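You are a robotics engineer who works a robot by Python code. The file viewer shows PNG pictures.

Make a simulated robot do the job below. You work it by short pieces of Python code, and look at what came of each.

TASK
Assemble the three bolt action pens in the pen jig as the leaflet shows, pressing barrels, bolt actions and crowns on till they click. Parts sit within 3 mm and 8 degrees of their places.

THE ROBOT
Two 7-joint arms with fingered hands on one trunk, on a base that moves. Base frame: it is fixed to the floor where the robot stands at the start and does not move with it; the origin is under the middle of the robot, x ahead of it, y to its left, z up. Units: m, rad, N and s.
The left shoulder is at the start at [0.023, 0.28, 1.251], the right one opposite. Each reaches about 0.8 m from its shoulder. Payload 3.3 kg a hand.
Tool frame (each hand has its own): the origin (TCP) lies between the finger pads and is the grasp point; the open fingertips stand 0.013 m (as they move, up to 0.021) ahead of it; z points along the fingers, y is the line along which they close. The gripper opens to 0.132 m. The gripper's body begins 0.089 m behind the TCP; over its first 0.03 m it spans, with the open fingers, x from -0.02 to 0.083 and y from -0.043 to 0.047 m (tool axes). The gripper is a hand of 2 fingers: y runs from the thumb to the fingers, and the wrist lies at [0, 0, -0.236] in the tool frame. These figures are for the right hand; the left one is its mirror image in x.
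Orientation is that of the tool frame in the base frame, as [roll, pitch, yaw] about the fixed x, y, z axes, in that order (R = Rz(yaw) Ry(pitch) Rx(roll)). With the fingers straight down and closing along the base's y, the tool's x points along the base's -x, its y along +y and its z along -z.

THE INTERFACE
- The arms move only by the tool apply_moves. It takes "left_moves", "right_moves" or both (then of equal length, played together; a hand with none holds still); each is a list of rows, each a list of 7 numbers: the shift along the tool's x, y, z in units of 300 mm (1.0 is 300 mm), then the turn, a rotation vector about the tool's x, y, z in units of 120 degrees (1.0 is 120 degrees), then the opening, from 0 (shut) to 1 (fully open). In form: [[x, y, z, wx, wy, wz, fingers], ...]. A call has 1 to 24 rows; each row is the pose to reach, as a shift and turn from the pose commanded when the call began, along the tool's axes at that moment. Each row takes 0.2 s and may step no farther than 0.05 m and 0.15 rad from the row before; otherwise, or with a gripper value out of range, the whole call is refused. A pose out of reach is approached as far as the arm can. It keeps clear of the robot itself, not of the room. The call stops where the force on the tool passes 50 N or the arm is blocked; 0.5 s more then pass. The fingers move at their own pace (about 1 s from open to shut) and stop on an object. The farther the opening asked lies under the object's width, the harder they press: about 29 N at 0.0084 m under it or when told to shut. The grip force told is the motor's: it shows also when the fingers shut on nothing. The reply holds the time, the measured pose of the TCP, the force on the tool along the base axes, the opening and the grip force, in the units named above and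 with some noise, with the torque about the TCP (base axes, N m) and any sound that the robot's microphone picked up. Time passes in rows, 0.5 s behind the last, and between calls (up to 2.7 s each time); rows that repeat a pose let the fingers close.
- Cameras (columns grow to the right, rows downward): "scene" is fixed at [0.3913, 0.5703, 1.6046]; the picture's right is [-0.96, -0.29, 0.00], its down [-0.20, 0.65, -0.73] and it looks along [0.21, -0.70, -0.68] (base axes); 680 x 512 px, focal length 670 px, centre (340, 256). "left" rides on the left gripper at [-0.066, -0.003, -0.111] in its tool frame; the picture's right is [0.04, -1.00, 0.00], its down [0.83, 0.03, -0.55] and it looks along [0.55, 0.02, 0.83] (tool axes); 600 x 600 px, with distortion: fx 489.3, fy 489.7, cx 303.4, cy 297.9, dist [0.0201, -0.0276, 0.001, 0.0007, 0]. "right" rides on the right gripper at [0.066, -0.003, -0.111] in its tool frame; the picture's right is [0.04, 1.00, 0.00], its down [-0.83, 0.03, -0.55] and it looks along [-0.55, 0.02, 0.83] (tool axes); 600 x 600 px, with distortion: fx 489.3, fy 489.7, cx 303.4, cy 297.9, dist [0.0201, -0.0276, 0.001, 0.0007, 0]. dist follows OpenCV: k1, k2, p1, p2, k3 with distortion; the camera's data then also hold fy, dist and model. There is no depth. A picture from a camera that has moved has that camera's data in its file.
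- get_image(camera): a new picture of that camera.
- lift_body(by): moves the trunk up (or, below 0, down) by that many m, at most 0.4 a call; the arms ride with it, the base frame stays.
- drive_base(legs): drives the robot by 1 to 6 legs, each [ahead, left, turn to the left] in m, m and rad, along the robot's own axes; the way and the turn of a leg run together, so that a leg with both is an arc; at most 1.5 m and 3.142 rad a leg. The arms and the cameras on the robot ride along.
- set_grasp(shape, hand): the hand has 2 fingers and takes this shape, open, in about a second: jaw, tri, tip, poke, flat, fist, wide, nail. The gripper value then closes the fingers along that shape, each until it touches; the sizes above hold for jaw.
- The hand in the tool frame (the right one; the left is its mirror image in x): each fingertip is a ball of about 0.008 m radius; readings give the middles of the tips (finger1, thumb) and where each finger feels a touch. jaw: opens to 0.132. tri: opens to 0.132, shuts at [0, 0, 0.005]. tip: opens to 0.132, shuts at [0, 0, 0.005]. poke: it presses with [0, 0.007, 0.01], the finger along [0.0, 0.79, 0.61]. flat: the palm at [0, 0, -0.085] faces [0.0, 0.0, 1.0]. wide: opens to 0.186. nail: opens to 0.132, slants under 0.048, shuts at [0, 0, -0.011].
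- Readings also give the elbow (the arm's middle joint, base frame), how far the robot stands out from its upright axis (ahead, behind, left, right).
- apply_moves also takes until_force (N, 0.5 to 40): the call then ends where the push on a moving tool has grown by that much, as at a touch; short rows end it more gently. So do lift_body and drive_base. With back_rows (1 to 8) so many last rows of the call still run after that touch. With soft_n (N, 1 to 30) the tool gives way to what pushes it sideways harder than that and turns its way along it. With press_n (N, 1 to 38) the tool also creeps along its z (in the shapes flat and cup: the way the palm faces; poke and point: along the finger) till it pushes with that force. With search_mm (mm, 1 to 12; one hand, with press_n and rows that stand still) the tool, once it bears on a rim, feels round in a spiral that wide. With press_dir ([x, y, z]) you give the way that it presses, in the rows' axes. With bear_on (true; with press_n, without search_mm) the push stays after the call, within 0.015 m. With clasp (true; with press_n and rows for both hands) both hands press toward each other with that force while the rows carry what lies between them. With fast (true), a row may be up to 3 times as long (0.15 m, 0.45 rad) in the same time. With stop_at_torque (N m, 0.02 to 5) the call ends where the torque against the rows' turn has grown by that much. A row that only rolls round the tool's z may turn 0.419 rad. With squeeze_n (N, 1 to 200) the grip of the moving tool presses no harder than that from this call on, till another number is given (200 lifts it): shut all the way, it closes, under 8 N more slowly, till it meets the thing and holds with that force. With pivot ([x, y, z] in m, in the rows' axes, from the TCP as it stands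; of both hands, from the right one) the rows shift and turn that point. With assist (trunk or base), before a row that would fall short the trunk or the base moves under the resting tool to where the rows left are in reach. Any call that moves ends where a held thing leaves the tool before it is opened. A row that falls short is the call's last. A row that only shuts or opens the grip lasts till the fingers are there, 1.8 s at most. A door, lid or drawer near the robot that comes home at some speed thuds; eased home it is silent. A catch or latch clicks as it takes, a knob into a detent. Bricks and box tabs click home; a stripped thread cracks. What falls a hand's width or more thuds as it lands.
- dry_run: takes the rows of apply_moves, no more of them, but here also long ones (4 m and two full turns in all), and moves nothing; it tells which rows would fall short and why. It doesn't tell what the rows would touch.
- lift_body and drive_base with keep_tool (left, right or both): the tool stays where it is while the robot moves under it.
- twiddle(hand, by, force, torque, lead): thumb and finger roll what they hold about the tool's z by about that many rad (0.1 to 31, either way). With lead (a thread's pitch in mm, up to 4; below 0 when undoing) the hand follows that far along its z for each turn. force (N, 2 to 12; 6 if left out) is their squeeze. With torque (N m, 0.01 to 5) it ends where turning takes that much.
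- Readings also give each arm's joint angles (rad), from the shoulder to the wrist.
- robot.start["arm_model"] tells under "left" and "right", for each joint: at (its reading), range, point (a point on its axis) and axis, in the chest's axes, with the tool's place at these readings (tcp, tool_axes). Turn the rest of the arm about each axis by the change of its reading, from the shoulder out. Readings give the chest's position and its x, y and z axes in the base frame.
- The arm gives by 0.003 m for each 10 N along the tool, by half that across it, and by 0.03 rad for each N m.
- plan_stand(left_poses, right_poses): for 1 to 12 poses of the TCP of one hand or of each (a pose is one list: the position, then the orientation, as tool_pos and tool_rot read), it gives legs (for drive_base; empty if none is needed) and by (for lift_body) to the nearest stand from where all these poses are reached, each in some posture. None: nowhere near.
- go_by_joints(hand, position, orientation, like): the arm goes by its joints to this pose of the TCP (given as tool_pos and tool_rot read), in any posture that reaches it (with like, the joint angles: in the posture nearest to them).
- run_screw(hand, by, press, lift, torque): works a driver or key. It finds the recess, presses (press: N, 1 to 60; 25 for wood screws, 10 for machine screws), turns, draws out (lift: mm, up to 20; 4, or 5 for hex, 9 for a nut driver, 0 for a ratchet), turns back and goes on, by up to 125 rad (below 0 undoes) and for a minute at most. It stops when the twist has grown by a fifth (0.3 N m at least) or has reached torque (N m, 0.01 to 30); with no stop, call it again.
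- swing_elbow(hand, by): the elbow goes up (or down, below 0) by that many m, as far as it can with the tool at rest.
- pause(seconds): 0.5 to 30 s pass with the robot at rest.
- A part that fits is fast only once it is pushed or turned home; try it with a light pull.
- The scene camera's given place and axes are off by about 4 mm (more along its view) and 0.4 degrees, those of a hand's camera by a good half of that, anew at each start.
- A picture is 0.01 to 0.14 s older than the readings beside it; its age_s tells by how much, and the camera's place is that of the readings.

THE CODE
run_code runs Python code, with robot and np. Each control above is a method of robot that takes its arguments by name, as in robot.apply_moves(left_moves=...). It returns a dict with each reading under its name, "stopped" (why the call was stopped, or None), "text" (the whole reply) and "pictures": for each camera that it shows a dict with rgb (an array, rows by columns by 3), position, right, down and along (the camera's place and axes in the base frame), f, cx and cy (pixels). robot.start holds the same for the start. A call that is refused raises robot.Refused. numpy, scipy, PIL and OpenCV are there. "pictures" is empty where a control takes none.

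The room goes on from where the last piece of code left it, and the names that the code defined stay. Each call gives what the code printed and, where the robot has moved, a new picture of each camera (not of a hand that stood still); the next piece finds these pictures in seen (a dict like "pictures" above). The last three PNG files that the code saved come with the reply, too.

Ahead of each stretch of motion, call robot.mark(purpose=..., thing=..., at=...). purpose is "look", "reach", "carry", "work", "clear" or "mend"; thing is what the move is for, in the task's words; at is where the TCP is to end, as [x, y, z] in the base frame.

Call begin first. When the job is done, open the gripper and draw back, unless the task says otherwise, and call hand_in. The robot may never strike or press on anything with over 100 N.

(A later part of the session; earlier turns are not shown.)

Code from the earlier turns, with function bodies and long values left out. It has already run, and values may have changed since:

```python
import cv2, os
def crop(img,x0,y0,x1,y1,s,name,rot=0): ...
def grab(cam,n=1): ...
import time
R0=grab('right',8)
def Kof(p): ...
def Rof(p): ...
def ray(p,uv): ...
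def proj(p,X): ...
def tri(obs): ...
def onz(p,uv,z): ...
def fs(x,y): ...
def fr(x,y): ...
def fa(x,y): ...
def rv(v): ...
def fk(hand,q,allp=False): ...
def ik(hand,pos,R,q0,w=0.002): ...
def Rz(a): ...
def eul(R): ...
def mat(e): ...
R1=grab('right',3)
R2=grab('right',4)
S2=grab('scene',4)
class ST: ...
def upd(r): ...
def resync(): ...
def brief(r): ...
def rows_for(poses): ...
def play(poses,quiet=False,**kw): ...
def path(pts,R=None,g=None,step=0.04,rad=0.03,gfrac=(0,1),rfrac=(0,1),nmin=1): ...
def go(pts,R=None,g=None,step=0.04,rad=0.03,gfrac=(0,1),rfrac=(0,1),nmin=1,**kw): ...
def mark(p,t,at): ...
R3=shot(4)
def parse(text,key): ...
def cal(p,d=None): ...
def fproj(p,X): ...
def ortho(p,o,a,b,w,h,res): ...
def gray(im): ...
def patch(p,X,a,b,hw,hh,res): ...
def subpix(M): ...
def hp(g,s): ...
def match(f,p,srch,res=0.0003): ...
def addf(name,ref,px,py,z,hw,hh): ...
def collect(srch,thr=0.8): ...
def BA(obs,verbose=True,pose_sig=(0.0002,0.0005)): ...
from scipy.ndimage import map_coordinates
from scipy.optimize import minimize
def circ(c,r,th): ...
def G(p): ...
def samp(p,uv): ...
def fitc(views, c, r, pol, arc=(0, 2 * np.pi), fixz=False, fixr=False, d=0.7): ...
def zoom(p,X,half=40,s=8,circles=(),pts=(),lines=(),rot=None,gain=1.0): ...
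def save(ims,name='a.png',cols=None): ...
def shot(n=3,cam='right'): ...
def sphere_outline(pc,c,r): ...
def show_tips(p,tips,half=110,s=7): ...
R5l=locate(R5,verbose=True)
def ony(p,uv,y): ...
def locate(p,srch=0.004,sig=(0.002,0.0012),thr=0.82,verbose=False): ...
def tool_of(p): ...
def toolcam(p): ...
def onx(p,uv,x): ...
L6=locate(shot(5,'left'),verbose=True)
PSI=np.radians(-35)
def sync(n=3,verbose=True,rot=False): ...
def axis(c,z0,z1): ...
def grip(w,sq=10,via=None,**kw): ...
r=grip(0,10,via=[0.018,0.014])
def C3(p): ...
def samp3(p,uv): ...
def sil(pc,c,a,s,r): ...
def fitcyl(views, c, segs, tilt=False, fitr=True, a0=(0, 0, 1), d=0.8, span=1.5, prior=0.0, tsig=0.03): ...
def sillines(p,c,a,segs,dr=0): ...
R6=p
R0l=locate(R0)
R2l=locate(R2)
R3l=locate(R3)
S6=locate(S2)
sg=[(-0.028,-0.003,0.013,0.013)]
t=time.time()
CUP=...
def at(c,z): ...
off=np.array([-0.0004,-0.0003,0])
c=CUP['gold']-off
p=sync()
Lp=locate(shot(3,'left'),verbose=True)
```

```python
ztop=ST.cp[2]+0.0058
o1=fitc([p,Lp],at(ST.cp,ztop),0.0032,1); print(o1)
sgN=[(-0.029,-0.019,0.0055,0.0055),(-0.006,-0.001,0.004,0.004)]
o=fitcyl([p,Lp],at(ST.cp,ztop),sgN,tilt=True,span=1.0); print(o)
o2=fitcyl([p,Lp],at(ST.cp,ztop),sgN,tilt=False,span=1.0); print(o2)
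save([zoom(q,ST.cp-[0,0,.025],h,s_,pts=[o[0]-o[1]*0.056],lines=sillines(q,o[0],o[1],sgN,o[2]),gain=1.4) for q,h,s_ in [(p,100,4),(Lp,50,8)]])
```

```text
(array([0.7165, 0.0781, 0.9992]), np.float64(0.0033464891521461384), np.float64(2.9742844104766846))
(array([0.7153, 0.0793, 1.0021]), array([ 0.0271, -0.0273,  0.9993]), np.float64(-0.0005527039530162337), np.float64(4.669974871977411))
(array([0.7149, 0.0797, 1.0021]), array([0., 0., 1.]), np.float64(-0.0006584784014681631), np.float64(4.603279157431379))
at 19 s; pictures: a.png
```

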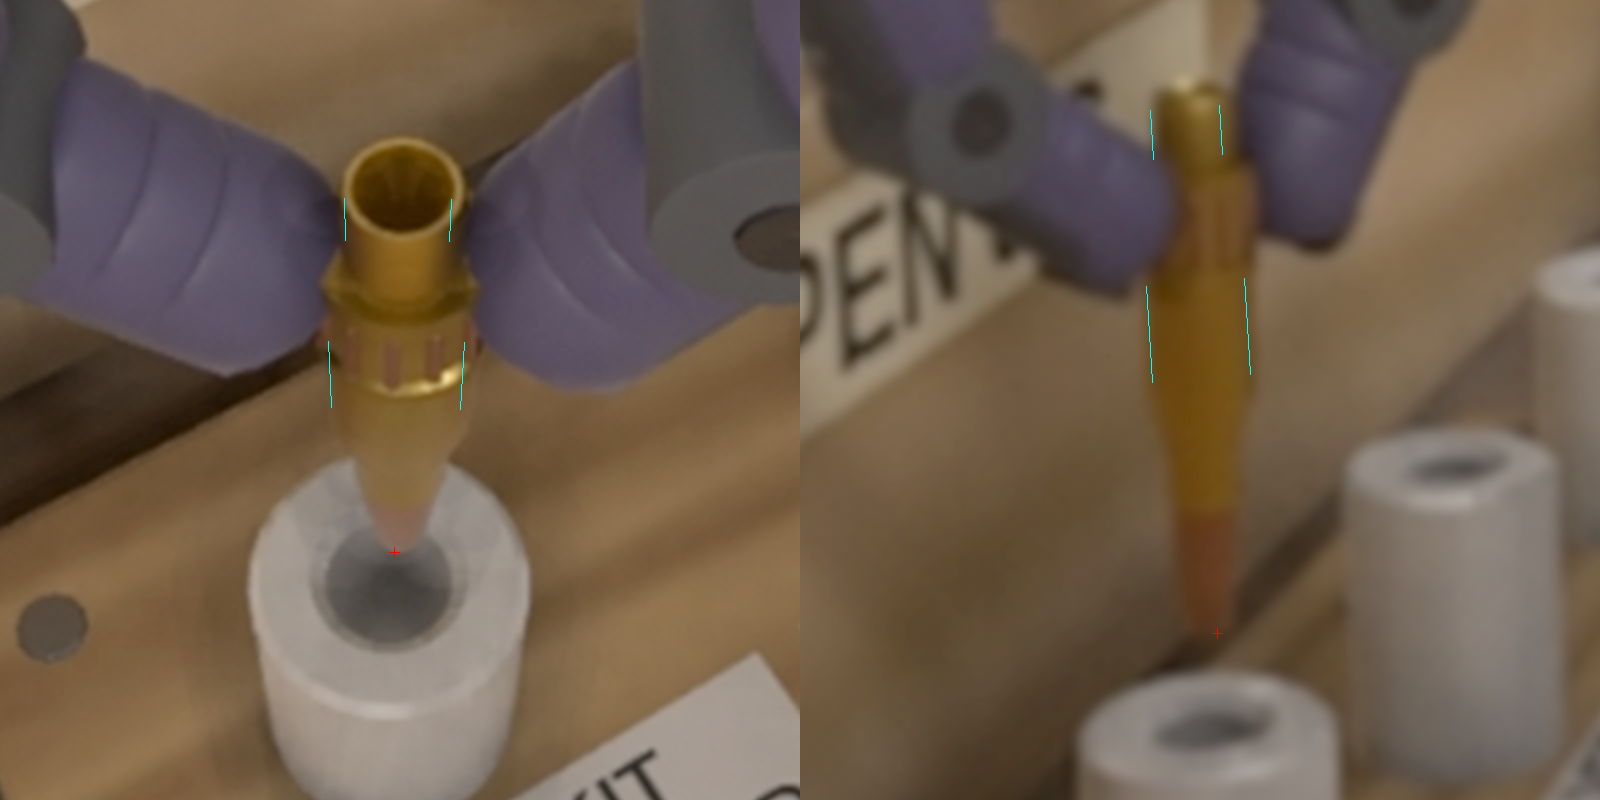

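```python
c=ST.cp+[0.0008,0.0008,0]
def down(c,z,step=0.005,z1=None,**kw):
    z0=ST.cp[2]; n=int(np.ceil(abs(z0-z)/step-1e-6))
    poses=[(at(c,z0+(z-z0)*(k+1)/n),ST.cR,ST.g) for k in range(n)]
    return play(poses,**kw)
r=down(c,0.943,until_force=3)
p=sync(); Lp=locate(shot(3,'left'),verbose=True)
save([zoom(p,ST.cp-[0,0,.01],100,4,pts=[ST.cp],lines=axis(CUP['gold'],0.9365,0.96),gain=1.4),zoom(Lp,ST.cp-[0,0,.01],50,8,pts=[ST.cp],lines=axis(CUP['gold'],0.9365,0.96),gain=1.4)])
```

```text
t 21.5 pos [0.7171 0.0791 0.949 ] err mm [ 0.7 -1.1  6. ] tilt/yaw [ 0.006 -0.002 -0.613] F [-1.3, -0.8, -0.6] T [-0.01, 0.01, -0.01] w 0.011 gf 9.7 stop stopped in row 11 (right hand): the force on the tool changed by as much as was asked; the commanded pose now lies on the row's line, as far along as the tool got ['right_fingertips: [[0.0003, 0.008, 0.0033], [0.0001, -0.0105, 0.003]]', 'right_touch: [[0.0, 0.0043, 0.0026], [-0.0002, -0.0068, 0.0025]]', "right joints allow a turn about the tool's z of: [1.571, -4.887]", "stopped in row 11 (right hand): the force on the tool changed by as much as was asked; the commanded pose now lies on the row's line, as far along as the tool got"]
loc right ['GOLD', 'GKIT', 'SILV', 's0'] dp [ 0.66  1.51 -0.35] dr [ 0.1 -0.  -0.3] rms 0.11
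 true tcp [0.7173 0.0807 0.9498] vs cmd mm [0.18 1.58 0.83] rot err [1.3 0.5 1.3]
loc left ['NOSE', 'CONES', 'BARR', 'c2', 'GOLD', 'GKIT', 'BLACK', 's0'] dp [ 0.13 -0.   -0.11] dr [ 0.1 -0.   0.1] rms 0.03
at 22 s; pictures: scene, right, a.png
```

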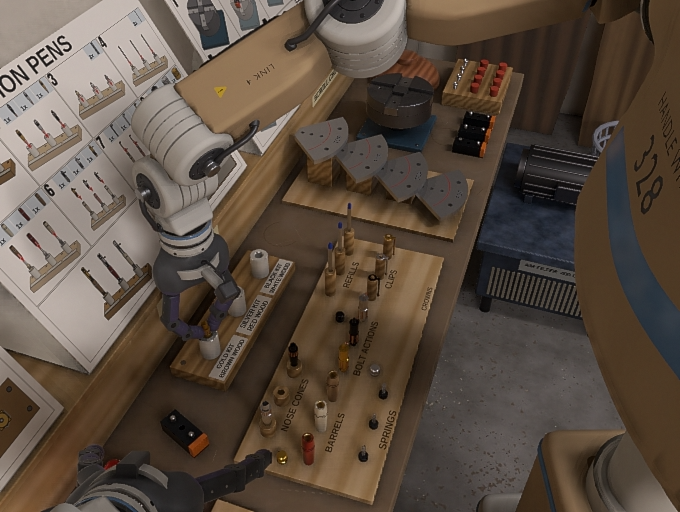

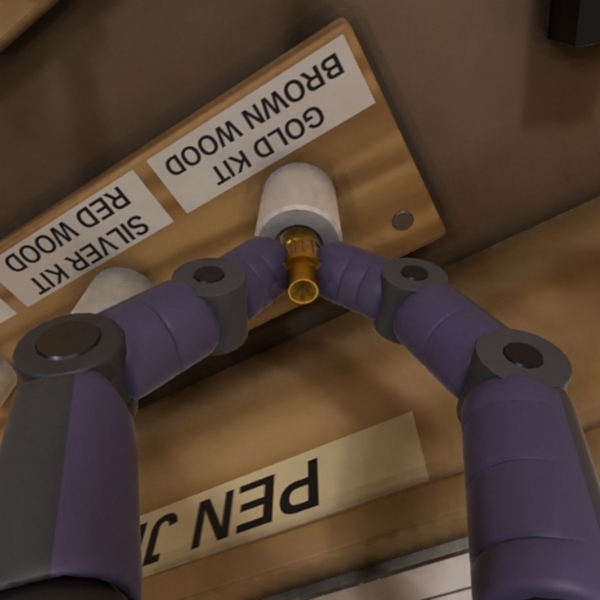

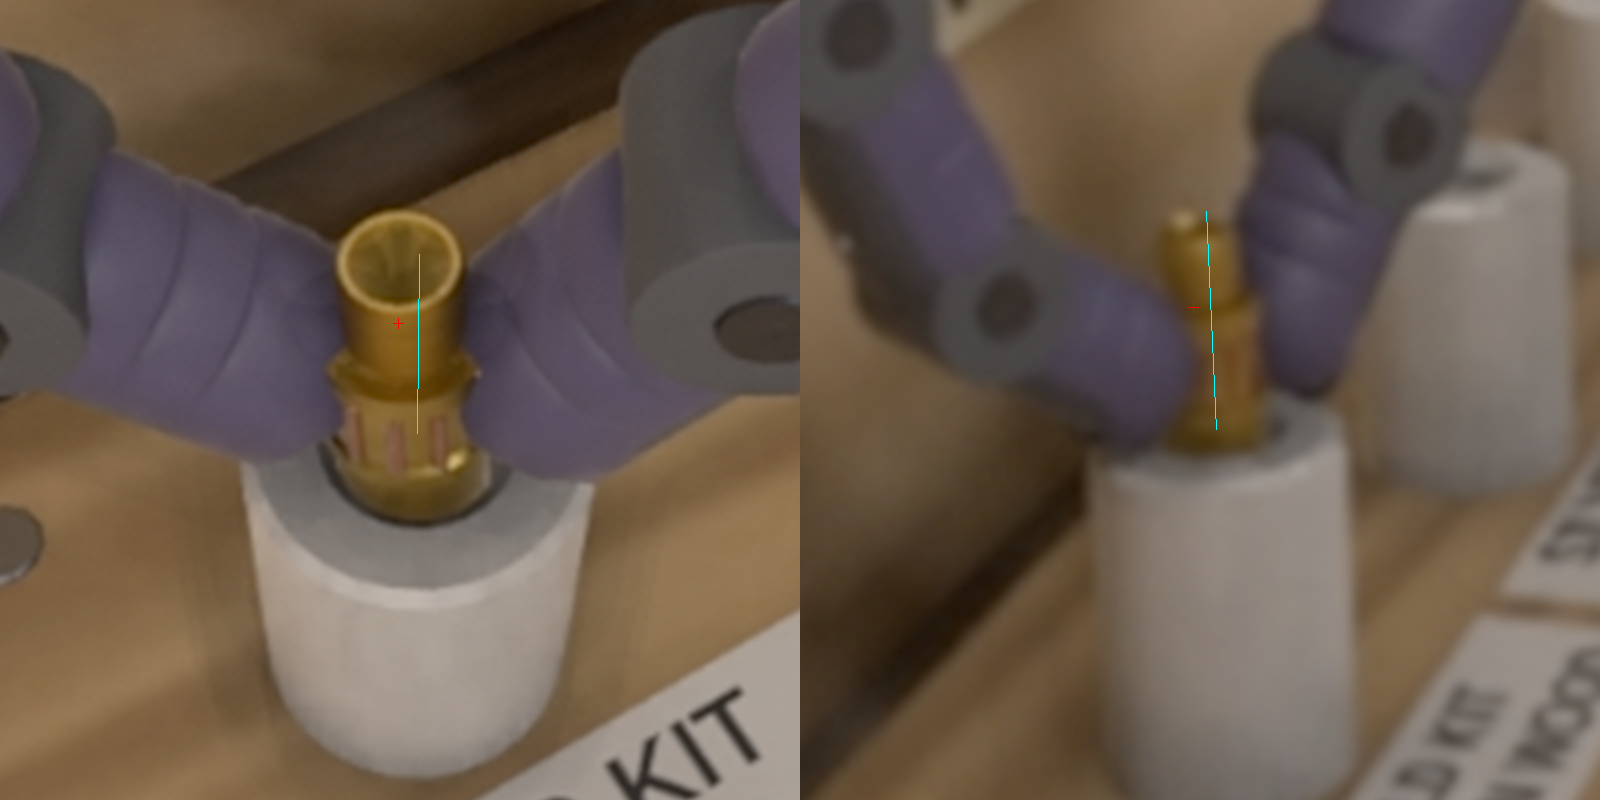

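```python
def release(w,thing,dxy=(0,0)):
    c=ST.cp+[dxy[0],dxy[1],0]
    mark('clear',thing,c)
    return play([(c,ST.cR,w/0.132),(c,ST.cR,w/0.132)])
release(0.0225,'gold nose cone',(-0.0012,-0.0003))
NOSE={'silver':np.array([0.6018,0.1651,0.947]),'black':np.array([0.6009,0.072,0.947])}
c=NOSE['silver']
mark('reach','silver nose cone',at(c,0.941))
go([at(ST.cp,0.99),at(c,0.99),at(c,0.962)],rad=0.02,nmin=9)
p=sync(); Lp=locate(shot(3,'left'),verbose=True)
o=fitc([p],c,0.0032,1,fixz=True); print(o)
og=fitc([p,Lp],at(CUP['gold'],0.957),0.0032,1); print(og)
save([zoom(p,c,60,6,circles=[o[:2]],gain=1.4),zoom(p,og[0],40,9,circles=[og[:2]],lines=axis(CUP['gold'],0.9365,0.96),gain=1.4),zoom(Lp,og[0],40,9,circles=[og[:2]],lines=axis(CUP['gold'],0.9365,0.96),gain=1.4)])
```

```text
t 23.0 pos [0.7134 0.079  0.9521] err mm [-2.7 -1.4  2.3] tilt/yaw [ 0.006 -0.002 -0.613] F [0.4, -0.4, -0.2] T [0.02, 0.02, -0.01] w 0.0229 gf 0.1 stop None ['right_fingertips: [[0.0008, 0.0187, 0.0048], [-0.0001, -0.0202, 0.0048]]', "right joints allow a turn about the tool's z of: [1.745, -4.887]"]
t 25.8 pos [0.5992 0.1638 0.962 ] err mm [-2.6 -1.3  0. ] tilt/yaw [ 0.006 -0.002 -0.613] F [-0.4, 0.2, -0.2] T [0.05, 0.01, -0.01] w 0.0229 gf 0.1 stop None ['right_fingertips: [[0.0005, 0.0187, 0.0049], [-0.0001, -0.0202, 0.0048]]', "right joints allow a turn about the tool's z of: [1.047, -5.411]"]
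loc right ['NOSE', 'CONES', 'ELS', 'c1', 'GOLD', 'GKIT', 'SILV', 's0', 's1'] dp [-1.13  3.21  1.41] dr [-0.9  0.4 -0.6] rms 0.26
 true tcp [0.6005 0.1644 0.964 ] vs cmd mm [-1.26 -0.73  2.  ] rot err [ 1.   0.5 -0.2]
loc left ['NOSE', 'CONES', 'BARR', 'c2', 'GOLD', 'GKIT', 's0'] dp [0.2  0.54 0.24] dr [ 0.5  0.6 -0.1] rms 0.08
(array([0.602 , 0.1645, 0.947 ]), np.float64(0.0031964400108191677), np.float64(6.418608665466309))
(array([0.7157, 0.0816, 0.9573]), np.float64(0.0029733100265533943), np.float64(3.0807886123657227))
at 26 s; pictures: scene, right
```

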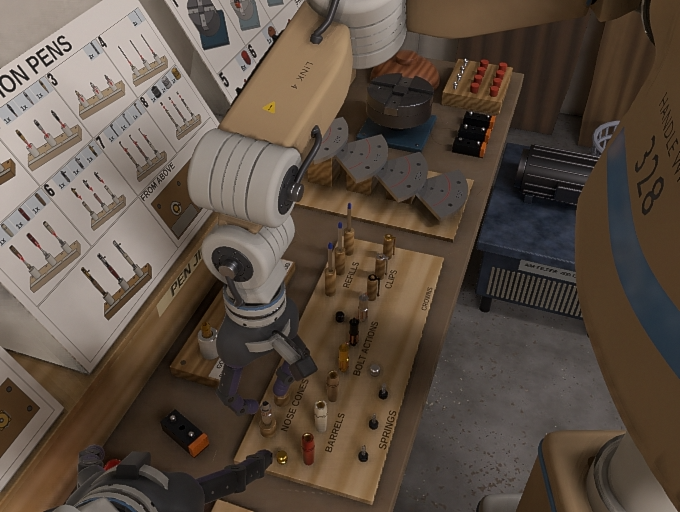

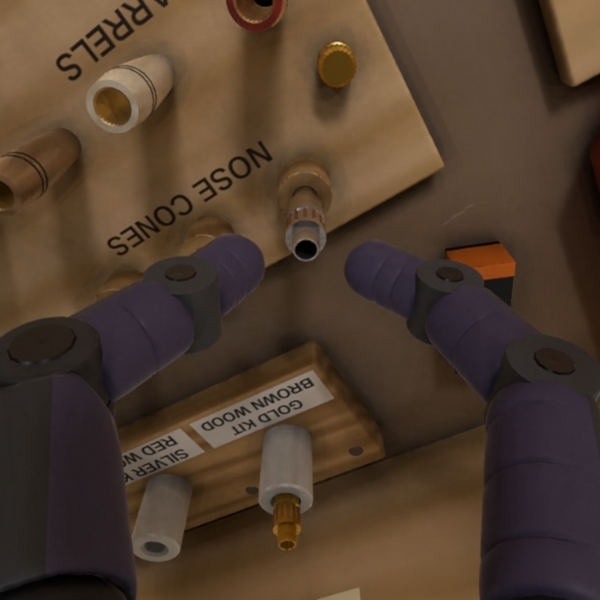

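```python
save([zoom(p,c,50,6,circles=[o[:2]],gain=1.4),zoom(p,og[0],37,8,circles=[og[:2]],lines=axis(CUP['gold'],0.9365,0.96),gain=1.4),zoom(Lp,og[0],30,10,circles=[og[:2]],lines=axis(CUP['gold'],0.9365,0.96),gain=1.4)],'b.png')
R7=p
TY=np.array([-np.sin(PSI),np.cos(PSI),0])
tgt=at(o[0],0.9408)+0.0003*TY
go([tgt],nmin=4)
p=sync()
o=fitc([p],c,0.0032,1,fixz=True); print(o, 'in tool',ST.cR.T@(o[0]-ST.cp)*1e3)
```

```text
t 26.8 pos [0.6018 0.1639 0.9391] err mm [-0.4 -0.8 -1.7] tilt/yaw [ 0.006 -0.002 -0.613] F [-0.3, 0.1, 0.1] T [-0.04, 0.02, 0.02] w 0.0229 gf 0.0 stop None ['right_fingertips: [[0.0005, 0.0187, 0.0049], [-0.0001, -0.0202, 0.0048]]', "right joints allow a turn about the tool's z of: [1.222, -5.411]"]
loc right ['NOSE', 'CONES', 'ELS', 'c1', 'GOLD', 'GKIT', 's0'] dp [-0.13  2.23 -0.21] dr [ 0.2  0.1 -0.3] rms 0.17
 true tcp [0.6027 0.165  0.94  ] vs cmd mm [ 0.55  0.27 -0.81] rot err [-0.7  1.4 -0.3]
(array([0.602 , 0.1645, 0.947 ]), np.float64(0.003225980489716103), np.float64(6.848016738891602)) in tool [ 0.3146 -0.7823 -7.0111]
at 27 s; pictures: scene, right, b.png
```

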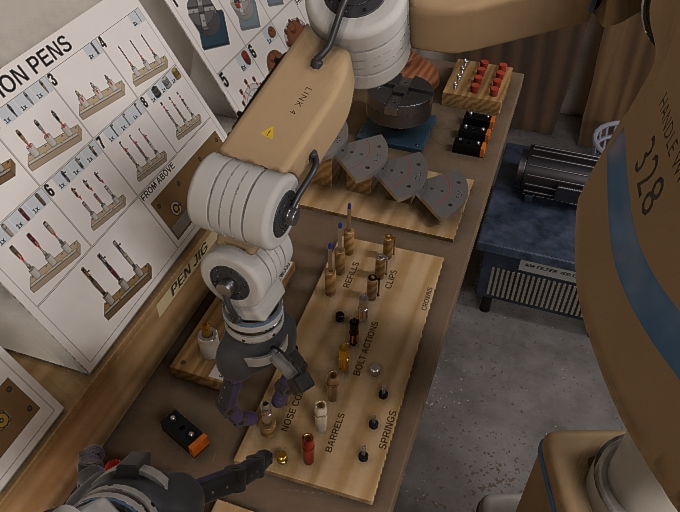

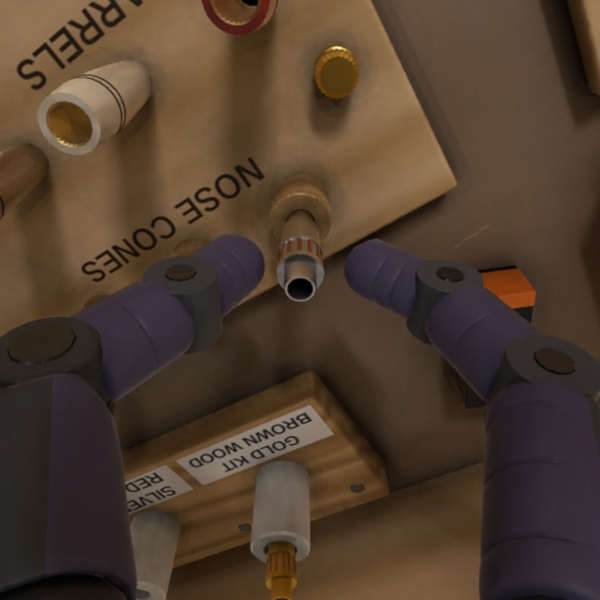

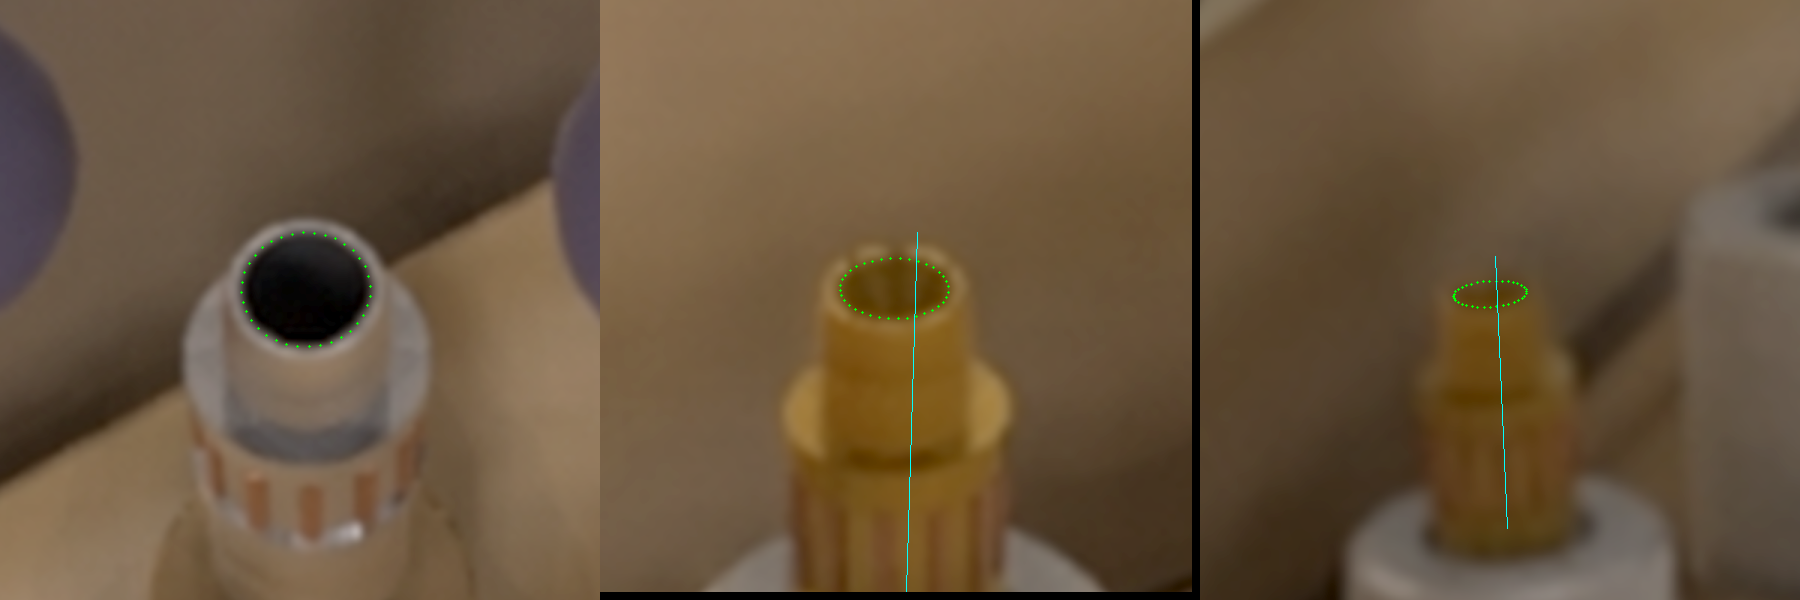

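```python
def brief(r):
    ex=[l for l in r['text'].split('\n') if not l.startswith(('left_','right_tool','right_wrist','right_torque','right_width','right_gripper','right_shape','right_elbow','right_joint','right joints','trunk','robot x','stands','chest','time_s')) and l!=r['stopped']]
    print('t',r['time_s'],'pos',ST.pos,'F',r['right_wrist_force'],'T',r['right_torque'],'w',r['right_width'],'gf',r['right_gripper_force'],'stop',r['stopped'],' | '.join(ex).replace('right_',''))
grip(0,10,via=[0.018,0.014])
c=CUP['silver']+[0.0004,0.0005,0]
mark('carry','silver nose cone',at(c,0.95))
go([at(ST.cp,1.012),(0.66,0.06,1.012),at(c,1.012),at(c,0.992)],rad=0.035,nmin=10)
p=sync(); Lp=locate(shot(3,'left'),verbose=True)
o=fitc([p],at(ST.cp,ST.cp[2]+0.007),0.0032,1,fixz=True); print(o,'off cup',(o[0]-CUP['silver'])*1e3)
save([zoom(p,ST.cp-[0,0,.025],100,4,pts=[ST.cp],lines=axis(CUP['silver'],0.9365,1.0),gain=1.4),zoom(Lp,ST.cp-[0,0,.025],50,8,pts=[ST.cp],lines=axis(CUP['silver'],0.9365,1.0),gain=1.4)])
```

```text
t 28.1 pos [0.602  0.1637 0.9393] F [-0.9, 0.3, -0.8] T [0.02, 0.02, 0.02] w 0.0129 gf 9.7 stop None mean force: [-0.1, -0.06, 0.3] | fingertips: [[0.0, 0.0106, 0.0041], [0.0003, -0.0127, 0.004]] | touch: [[0.0003, 0.0047, 0.0035], [0.0003, -0.0068, 0.0033]]
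t 31.2 pos [0.7127 0.0007 0.9909] F [0.1, -0.3, 0.1] T [0.02, -0.02, 0.02] w 0.0109 gf 9.9 stop None fingertips: [[0.0, 0.0106, 0.0041], [0.0003, -0.0127, 0.004]] | touch: [[0.0002, 0.0054, 0.0046], [-0.0007, -0.0062, 0.0041]]
loc right ['SILV', 'SKIT', 'BLACK', 'BKIT', 's0', 's1'] dp [-0.63  2.58 -1.69] dr [ 0.  -0.1 -0.7] rms 0.26
 true tcp [0.7138 0.0007 0.9909] vs cmd mm [ 1.31 -0.09 -1.09] rot err [1.3 0.2 0.7]
loc left ['NOSE', 'CONES', 'BARR', 'c2', 'GOLD', 'GKIT', 'BLACK', 's0'] dp [ 0.97  0.67 -0.44] dr [-0.   0.1  0.3] rms 0.07
(array([0.7136, 0.0006, 0.9979]), np.float64(0.0032794005300083476), np.float64(4.940883159637451)) off cup [ 1.487   0.3249 61.4136]
at 31 s; pictures: scene, right, a.png
```

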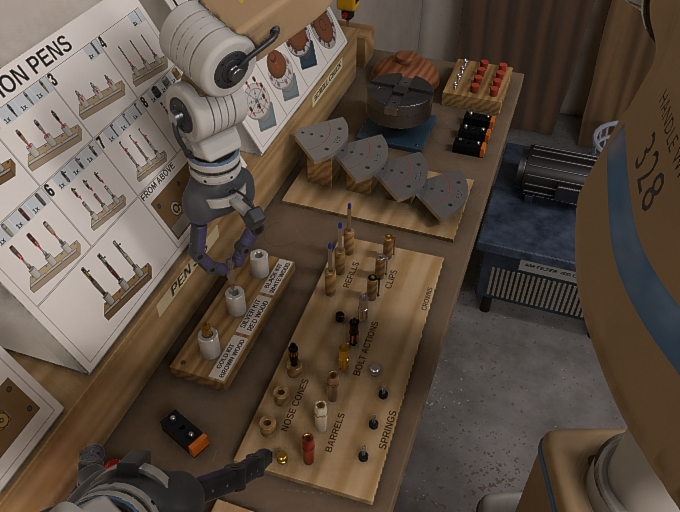

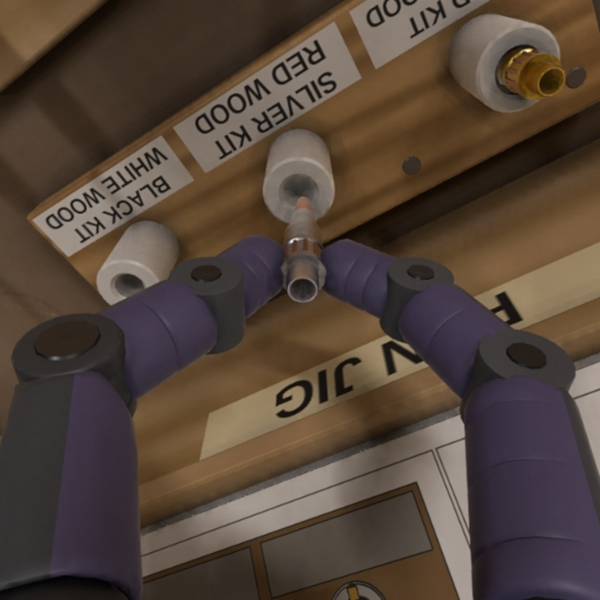

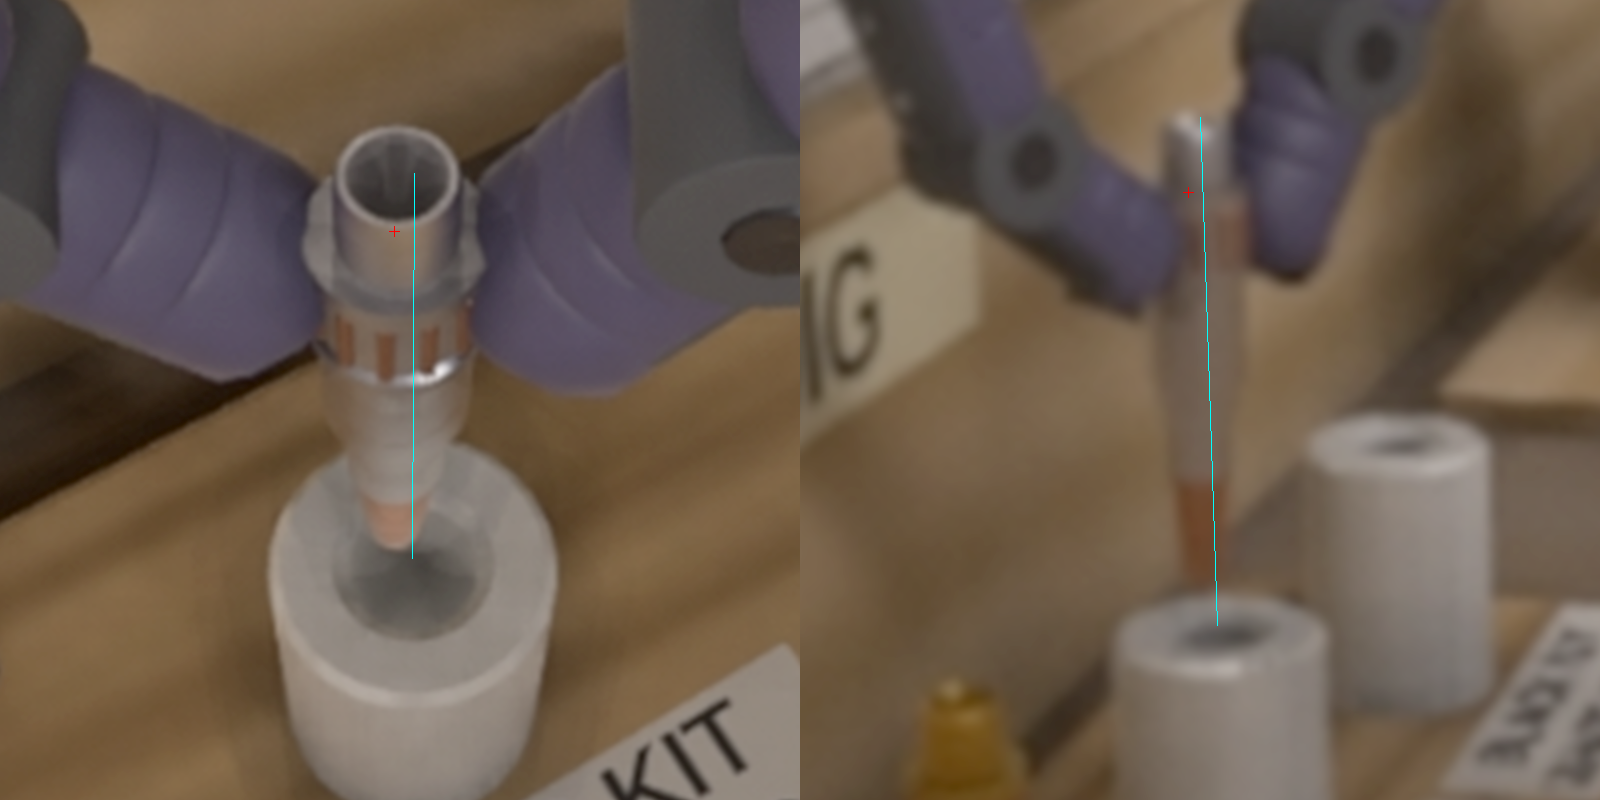

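```python
KEEP=[R6,R7,p]
c=ST.cp+[-0.0016,-0.0004,0]
r=down(c,0.945,until_force=2.5)
p=sync(); Lp=locate(shot(3,'left'),verbose=True); KEEP.append(p)
o=fitc([p],at(ST.cp,0.9573),0.0032,1,fixz=True); print(o,'off cup',(o[0]-CUP['silver'])*1e3)
save([zoom(p,ST.cp-[0,0,.01],100,4,pts=[ST.cp],lines=axis(CUP['silver'],0.9365,0.9573),gain=1.4),zoom(Lp,ST.cp-[0,0,.01],50,8,pts=[ST.cp],lines=axis(CUP['silver'],0.9365,0.9573),gain=1.4)])
```

```text
t 33.9 pos [ 0.7116 -0.0009  0.9497] F [0.4, 0.5, -0.7] T [0.01, -0.02, 0.02] w 0.0108 gf 9.7 stop stopped in row 10 (right hand): the force on the tool changed by as much as was asked; the commanded pose now lies on the row's line, as far along as the tool got fingertips: [[0.0, 0.0106, 0.0041], [0.0003, -0.0127, 0.004]] | touch: [[-0.0002, 0.0052, 0.0047], [-0.0007, -0.0067, 0.0038]]
loc right ['SILV', 'SKIT', 'BLACK', 's1'] dp [-0.93  1.61 -0.17] dr [0.2 0.8 0.4] rms 0.26
 true tcp [ 0.7125 -0.0001  0.9495] vs cmd mm [ 0.86  0.78 -0.2 ] rot err [-0.3 -0.5 -0.1]
loc left ['NOSE', 'CONES', 'BARR', 'c2', 'GOLD', 'GKIT', 'BLACK', 's0'] dp [ 0.92  0.62 -0.47] dr [-0.1  0.2  0.3] rms 0.05
(array([0.7113, 0.0009, 0.9573]), np.float64(0.003436042295954934), np.float64(1.060612440109253)) off cup [-0.8081  0.6372 20.8   ]
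at 34 s; pictures: scene, right, a.png
```

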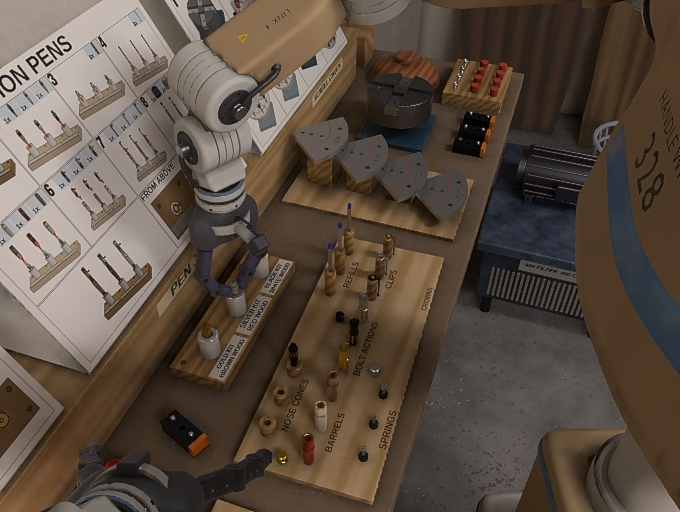

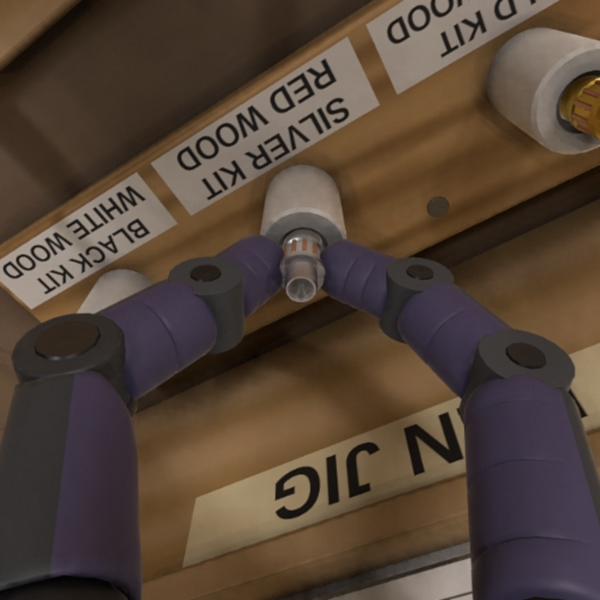

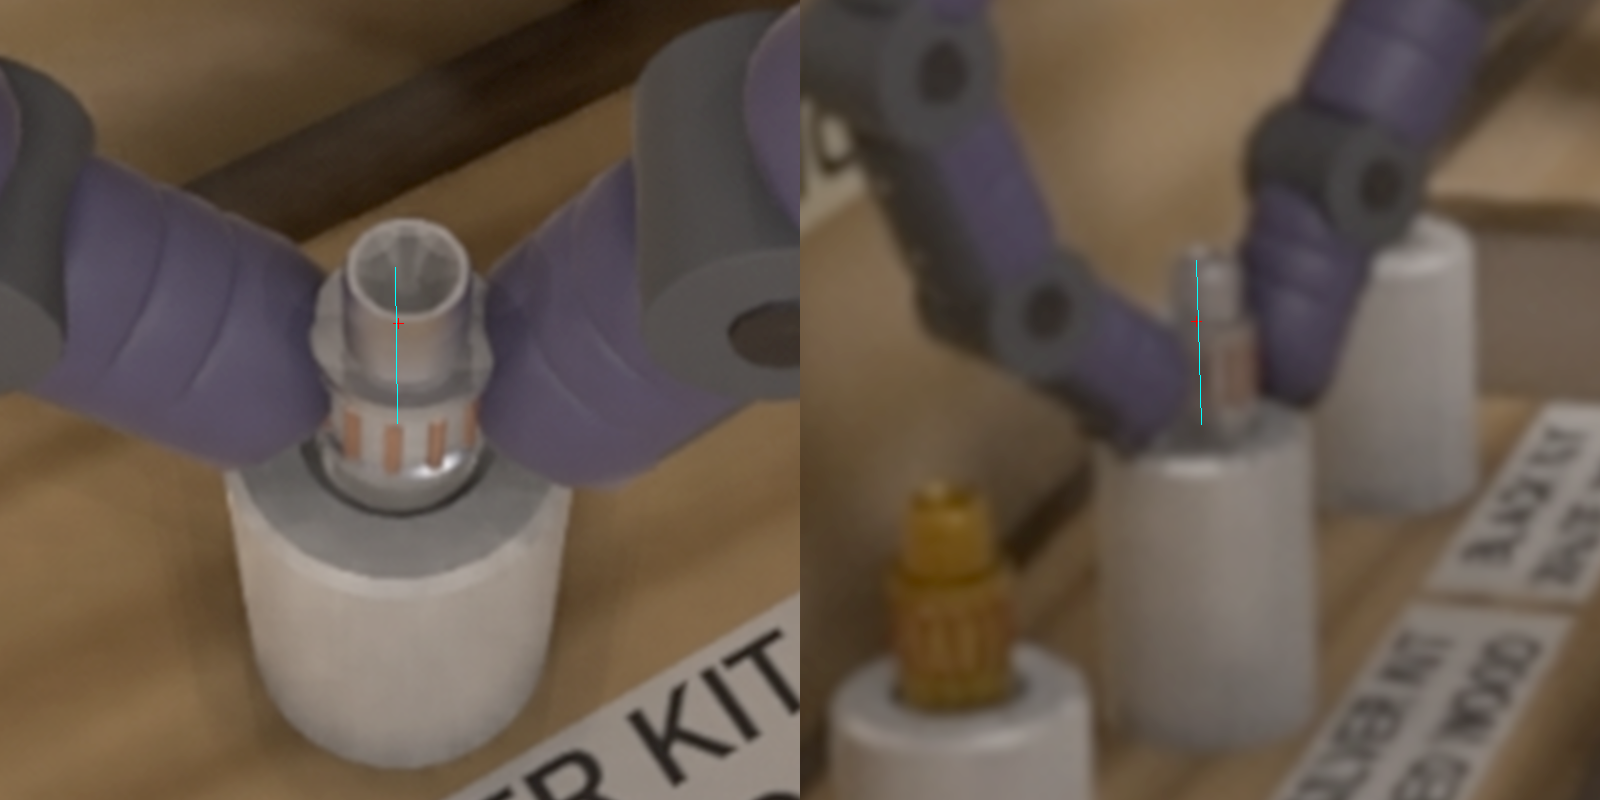

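```python
release(0.0225,'silver nose cone')
c=NOSE['black']
mark('reach','black nose cone',at(c,0.941))
go([at(ST.cp,0.99),at(c+[0.001,0,0],0.99),at(c+[0.001,0,0],0.962)],rad=0.02,nmin=9)
p=sync(); KEEP.append(p)
o=fitc([p],c,0.0032,1,fixz=True,fixr=True); print(o)
save([zoom(p,c,50,6,circles=[o[:2]],gain=2)],'b.png')
```

```text
t 35.1 pos [ 0.7113 -0.0009  0.9498] F [-0.8, 0.0, 0.5] T [-0.02, 0.01, -0.01] w 0.0223 gf 0.1 stop None mean force: [0.14, -0.17, 0.23] | fingertips: [[-0.0001, 0.0177, 0.0047], [0.0004, -0.019, 0.0032]]
t 37.8 pos [0.5995 0.0715 0.963 ] F [-0.1, 0.5, -0.6] T [-0.03, -0.05, 0.02] w 0.0228 gf 0.0 stop None fingertips: [[-0.0004, 0.019, 0.0059], [0.0004, -0.019, 0.0032]]
loc right ['CONES', 'GKIT', 'SILV', 'SKIT', 's1', 's2'] dp [-1.02  2.63 -0.88] dr [-0.6  0.  -0.5] rms 0.27
 true tcp [0.6003 0.0726 0.9633] vs cmd mm [-1.56  0.56  1.25] rot err [-2.7 -1.9  0.5]
(array([0.6009, 0.0725, 0.947 ]), 0.0032, np.float64(2.656981945037842))
at 38 s; pictures: scene, right, b.png
```

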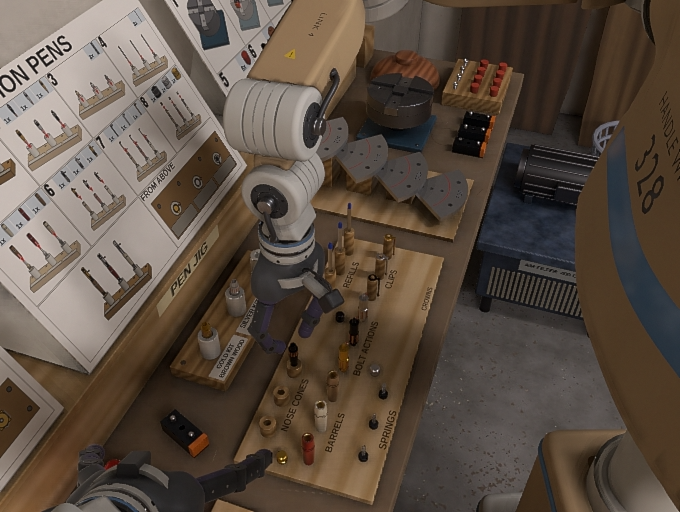

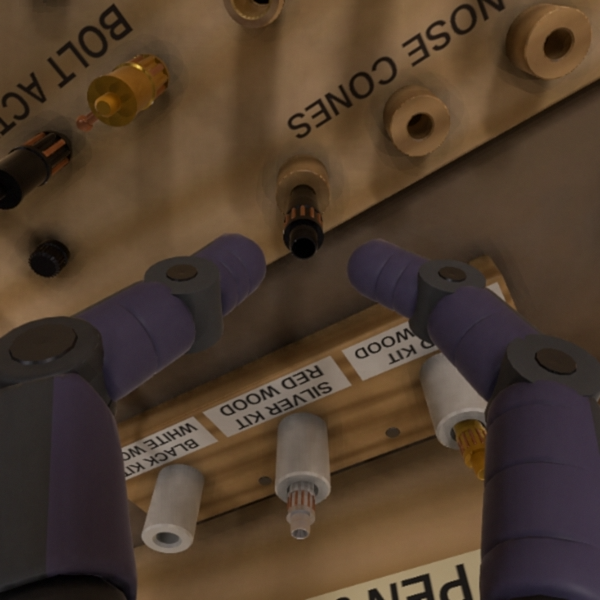

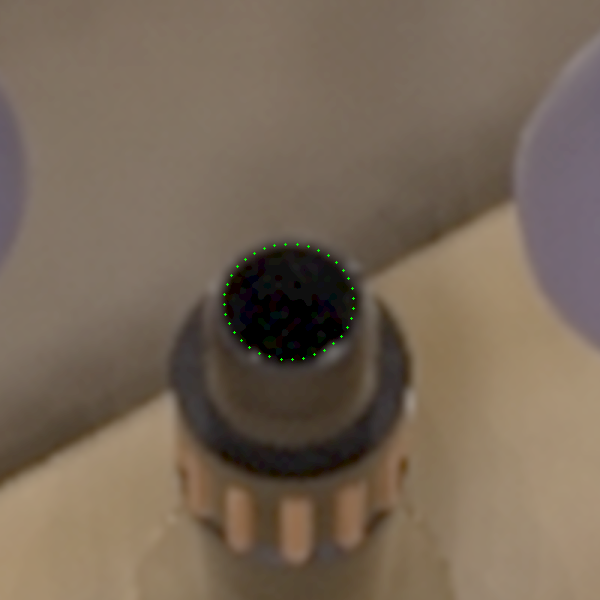

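```python
tgt=at((0.6008,0.0723),0.9412)
go([tgt],nmin=4)
p=sync()
o=fitc([p],c,0.0032,1,fixz=True,fixr=True); d=ST.cR.T@(o[0]-ST.cp)*1e3; print(o, 'in tool',d)
if abs(d[0])<1 and abs(d[1])<1.3:
    grip(0,10,via=[0.018,0.014])
    c=CUP['black']+[-0.0007,0.0003,0]
    mark('carry','black nose cone',at(c,0.95))
    go([at(ST.cp,1.02),(0.66,-0.03,1.02),at(c,1.012),at(c,0.992)],rad=0.035,nmin=10)
    p=sync(); Lp=locate(shot(3,'left'),verbose=True); KEEP.append(p)
    o=fitc([p],at(ST.cp,ST.cp[2]-d[2]*1e-3),0.0032,1,fixz=True,fixr=True); print(o,'off cup',(o[0]-CUP['black'])*1e3)
    save([zoom(p,ST.cp-[0,0,.025],100,4,pts=[ST.cp],circles=[o[:2]],lines=axis(CUP['black'],0.9365,1.0),gain=1.4),zoom(Lp,ST.cp-[0,0,.025],50,8,pts=[ST.cp],lines=axis(CUP['black'],0.9365,1.0),gain=1.4)])
```

```text
t 39.1 pos [0.6006 0.07   0.9405] F [-0.4, -0.2, -0.4] T [0.02, -0.03, -0.01] w 0.0228 gf 0.0 stop None fingertips: [[-0.0004, 0.019, 0.0059], [0.0004, -0.019, 0.0032]]
loc right ['CONES', 'GKIT', 'SILV', 'SKIT', 'BLACK', 's1'] dp [-0.45  2.23 -0.  ] dr [-0.2  1.3 -0.3] rms 0.18
 true tcp [0.6008 0.0718 0.9405] vs cmd mm [ 0.02 -0.49 -0.75] rot err [-0.9  0.2  1.2]
(array([0.6011, 0.0724, 0.947 ]), 0.0032, np.float64(2.6941821575164795)) in tool [ 0.117   0.6487 -6.5428]
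t 40.6 pos [0.6008 0.07   0.9406] F [0.1, 1.4, 0.7] T [0.02, -0.04, 0.0] w 0.0131 gf 9.8 stop None mean force: [-0.12, 0.23, -0.02] | fingertips: [[-0.0002, 0.0112, 0.0038], [-0.0003, -0.0136, 0.0044]] | touch: [[-0.0003, 0.0054, 0.0046], [-0.0005, -0.0063, 0.0038]]
t 43.7 pos [ 0.7089 -0.0799  0.991 ] F [0.0, 0.5, -0.3] T [-0.01, -0.02, -0.02] w 0.0132 gf 8.9 stop None fingertips: [[-0.0002, 0.0112, 0.0038], [0.0006, -0.012, 0.0028]] | touch: [[0.0, 0.0053, 0.004], [0.0006, -0.0057, 0.0029]]
loc right ['BLACK', 'BKIT', 's2'] dp [ 0.25  2.6  -1.08] dr [ 0.2  0.5 -1.2] rms 0.31
 true tcp [ 0.7097 -0.0779  0.9907] vs cmd mm [ 1.88  1.38 -1.3 ] rot err [-1.9  0.4  3.4]
loc left ['NOSE', 'CONES', 'BARR', 'c2', 'GOLD', 'GKIT', 'BLACK', 's0'] dp [ 0.94  0.62 -0.4 ] dr [-0.   0.1  0.4] rms 0.06
(array([ 0.7106, -0.0783,  0.9972]), 0.0032, np.float64(2.7940564155578613)) off cup [ 2.1171  1.3208 60.747 ]
at 44 s; pictures: scene, right, a.png
```

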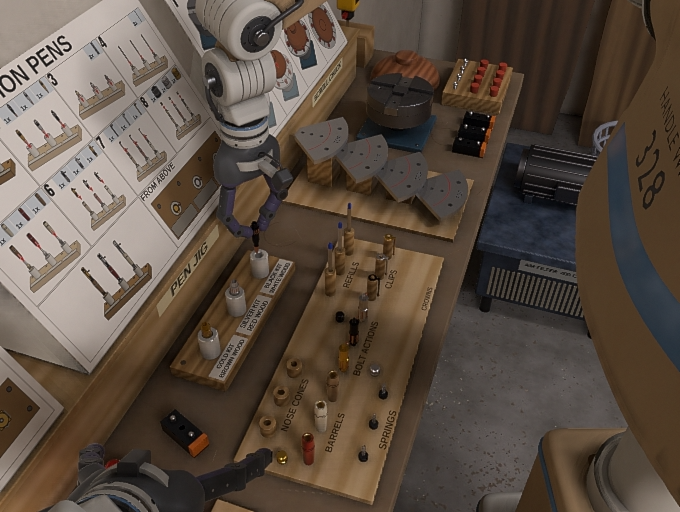

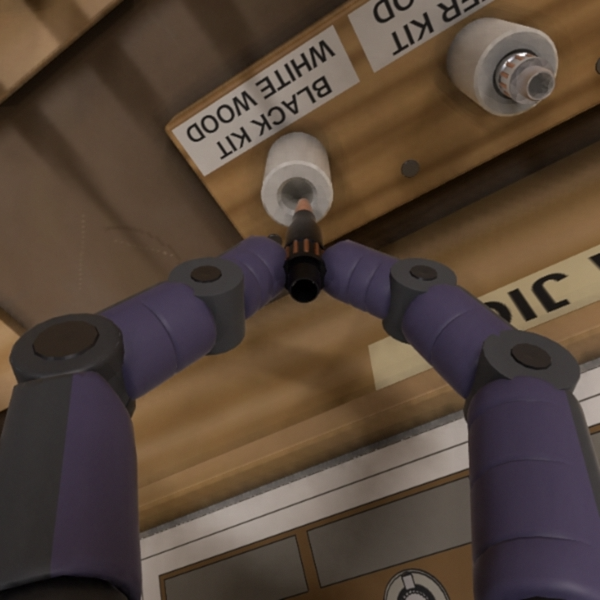

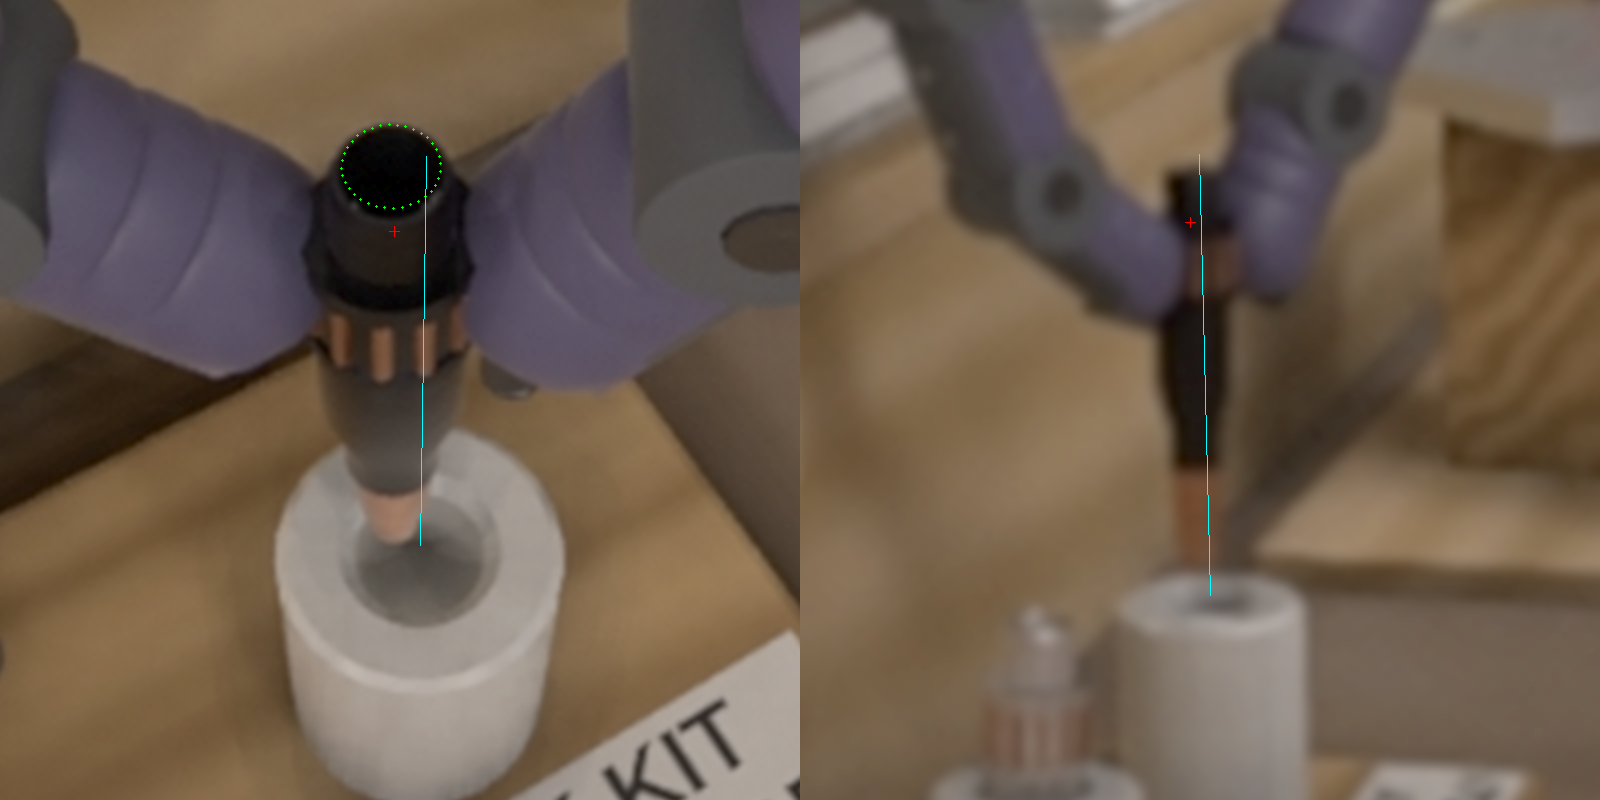

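```python
c=ST.cp+[-0.001,-0.002,0]
r=down(c,0.945,until_force=2.5)
p=sync(); Lp=locate(shot(3,'left'),verbose=True); KEEP.append(p)
save([zoom(p,ST.cp-[0,0,.01],100,4,pts=[ST.cp],lines=axis(CUP['black'],0.9365,0.9573),gain=1.4),zoom(Lp,ST.cp-[0,0,.01],50,8,pts=[ST.cp],lines=axis(CUP['black'],0.9365,0.9573),gain=1.4)])
if ST.cp[2]<0.952: release(0.0225,'black nose cone')
# springs, from earlier pictures
SPR=[]
for uv in [(364,456),(373.5,423),(383,394)]:
    SPR.append(onz(cal(S6),uv,0.894)); print(SPR[-1])
save([zoom(q,at(SPR[k],0.90),h,s_,lines=axis(SPR[k],0.89,0.9),gain=1.4) for q,k,h,s_ in [(L6,2,30,10),(L6,1,30,10),(R0l,2,25,12),(S6,0,25,12)]],'b.png',cols=2)
```

```text
t 46.4 pos [ 0.7085 -0.0814  0.9494] F [-0.1, -0.6, -0.3] T [0.03, 0.01, -0.02] w 0.0134 gf 10.6 stop stopped in row 10 (right hand): the force on the tool changed by as much as was asked; the commanded pose now lies on the row's line, as far along as the tool got fingertips: [[-0.0004, 0.0111, 0.0029], [0.0006, -0.012, 0.0028]] | touch: [[-0.0001, 0.0042, 0.0042], [-0.0005, -0.0058, 0.0028]]
loc right ['BLACK', 'BKIT'] dp [-0.3   2.69  0.23] dr [ 0.1  0.2 -0.3] rms 0.13
 true tcp [ 0.7084 -0.0801  0.9486] vs cmd mm [-0.14  1.31 -0.79] rot err [1.6 1.5 1.5]
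loc left ['NOSE', 'CONES', 'BARR', 'c2', 'GOLD', 'GKIT', 'BLACK', 's0'] dp [ 0.93  0.66 -0.51] dr [-0.2  0.1  0.2] rms 0.06
t 47.8 pos [ 0.7083 -0.0814  0.9494] F [-0.1, 0.2, 0.8] T [-0.01, -0.02, 0.0] w 0.0218 gf 0.0 stop None mean force: [0.0, -0.17, 0.1] | fingertips: [[0.0009, 0.0176, 0.0049], [-0.0005, -0.0189, 0.0056]]
[0.4802 0.166  0.894 ]
[0.4808 0.1194 0.894 ]
[0.48   0.0748 0.894 ]
at 48 s; pictures: scene, right, a.png, b.png
```

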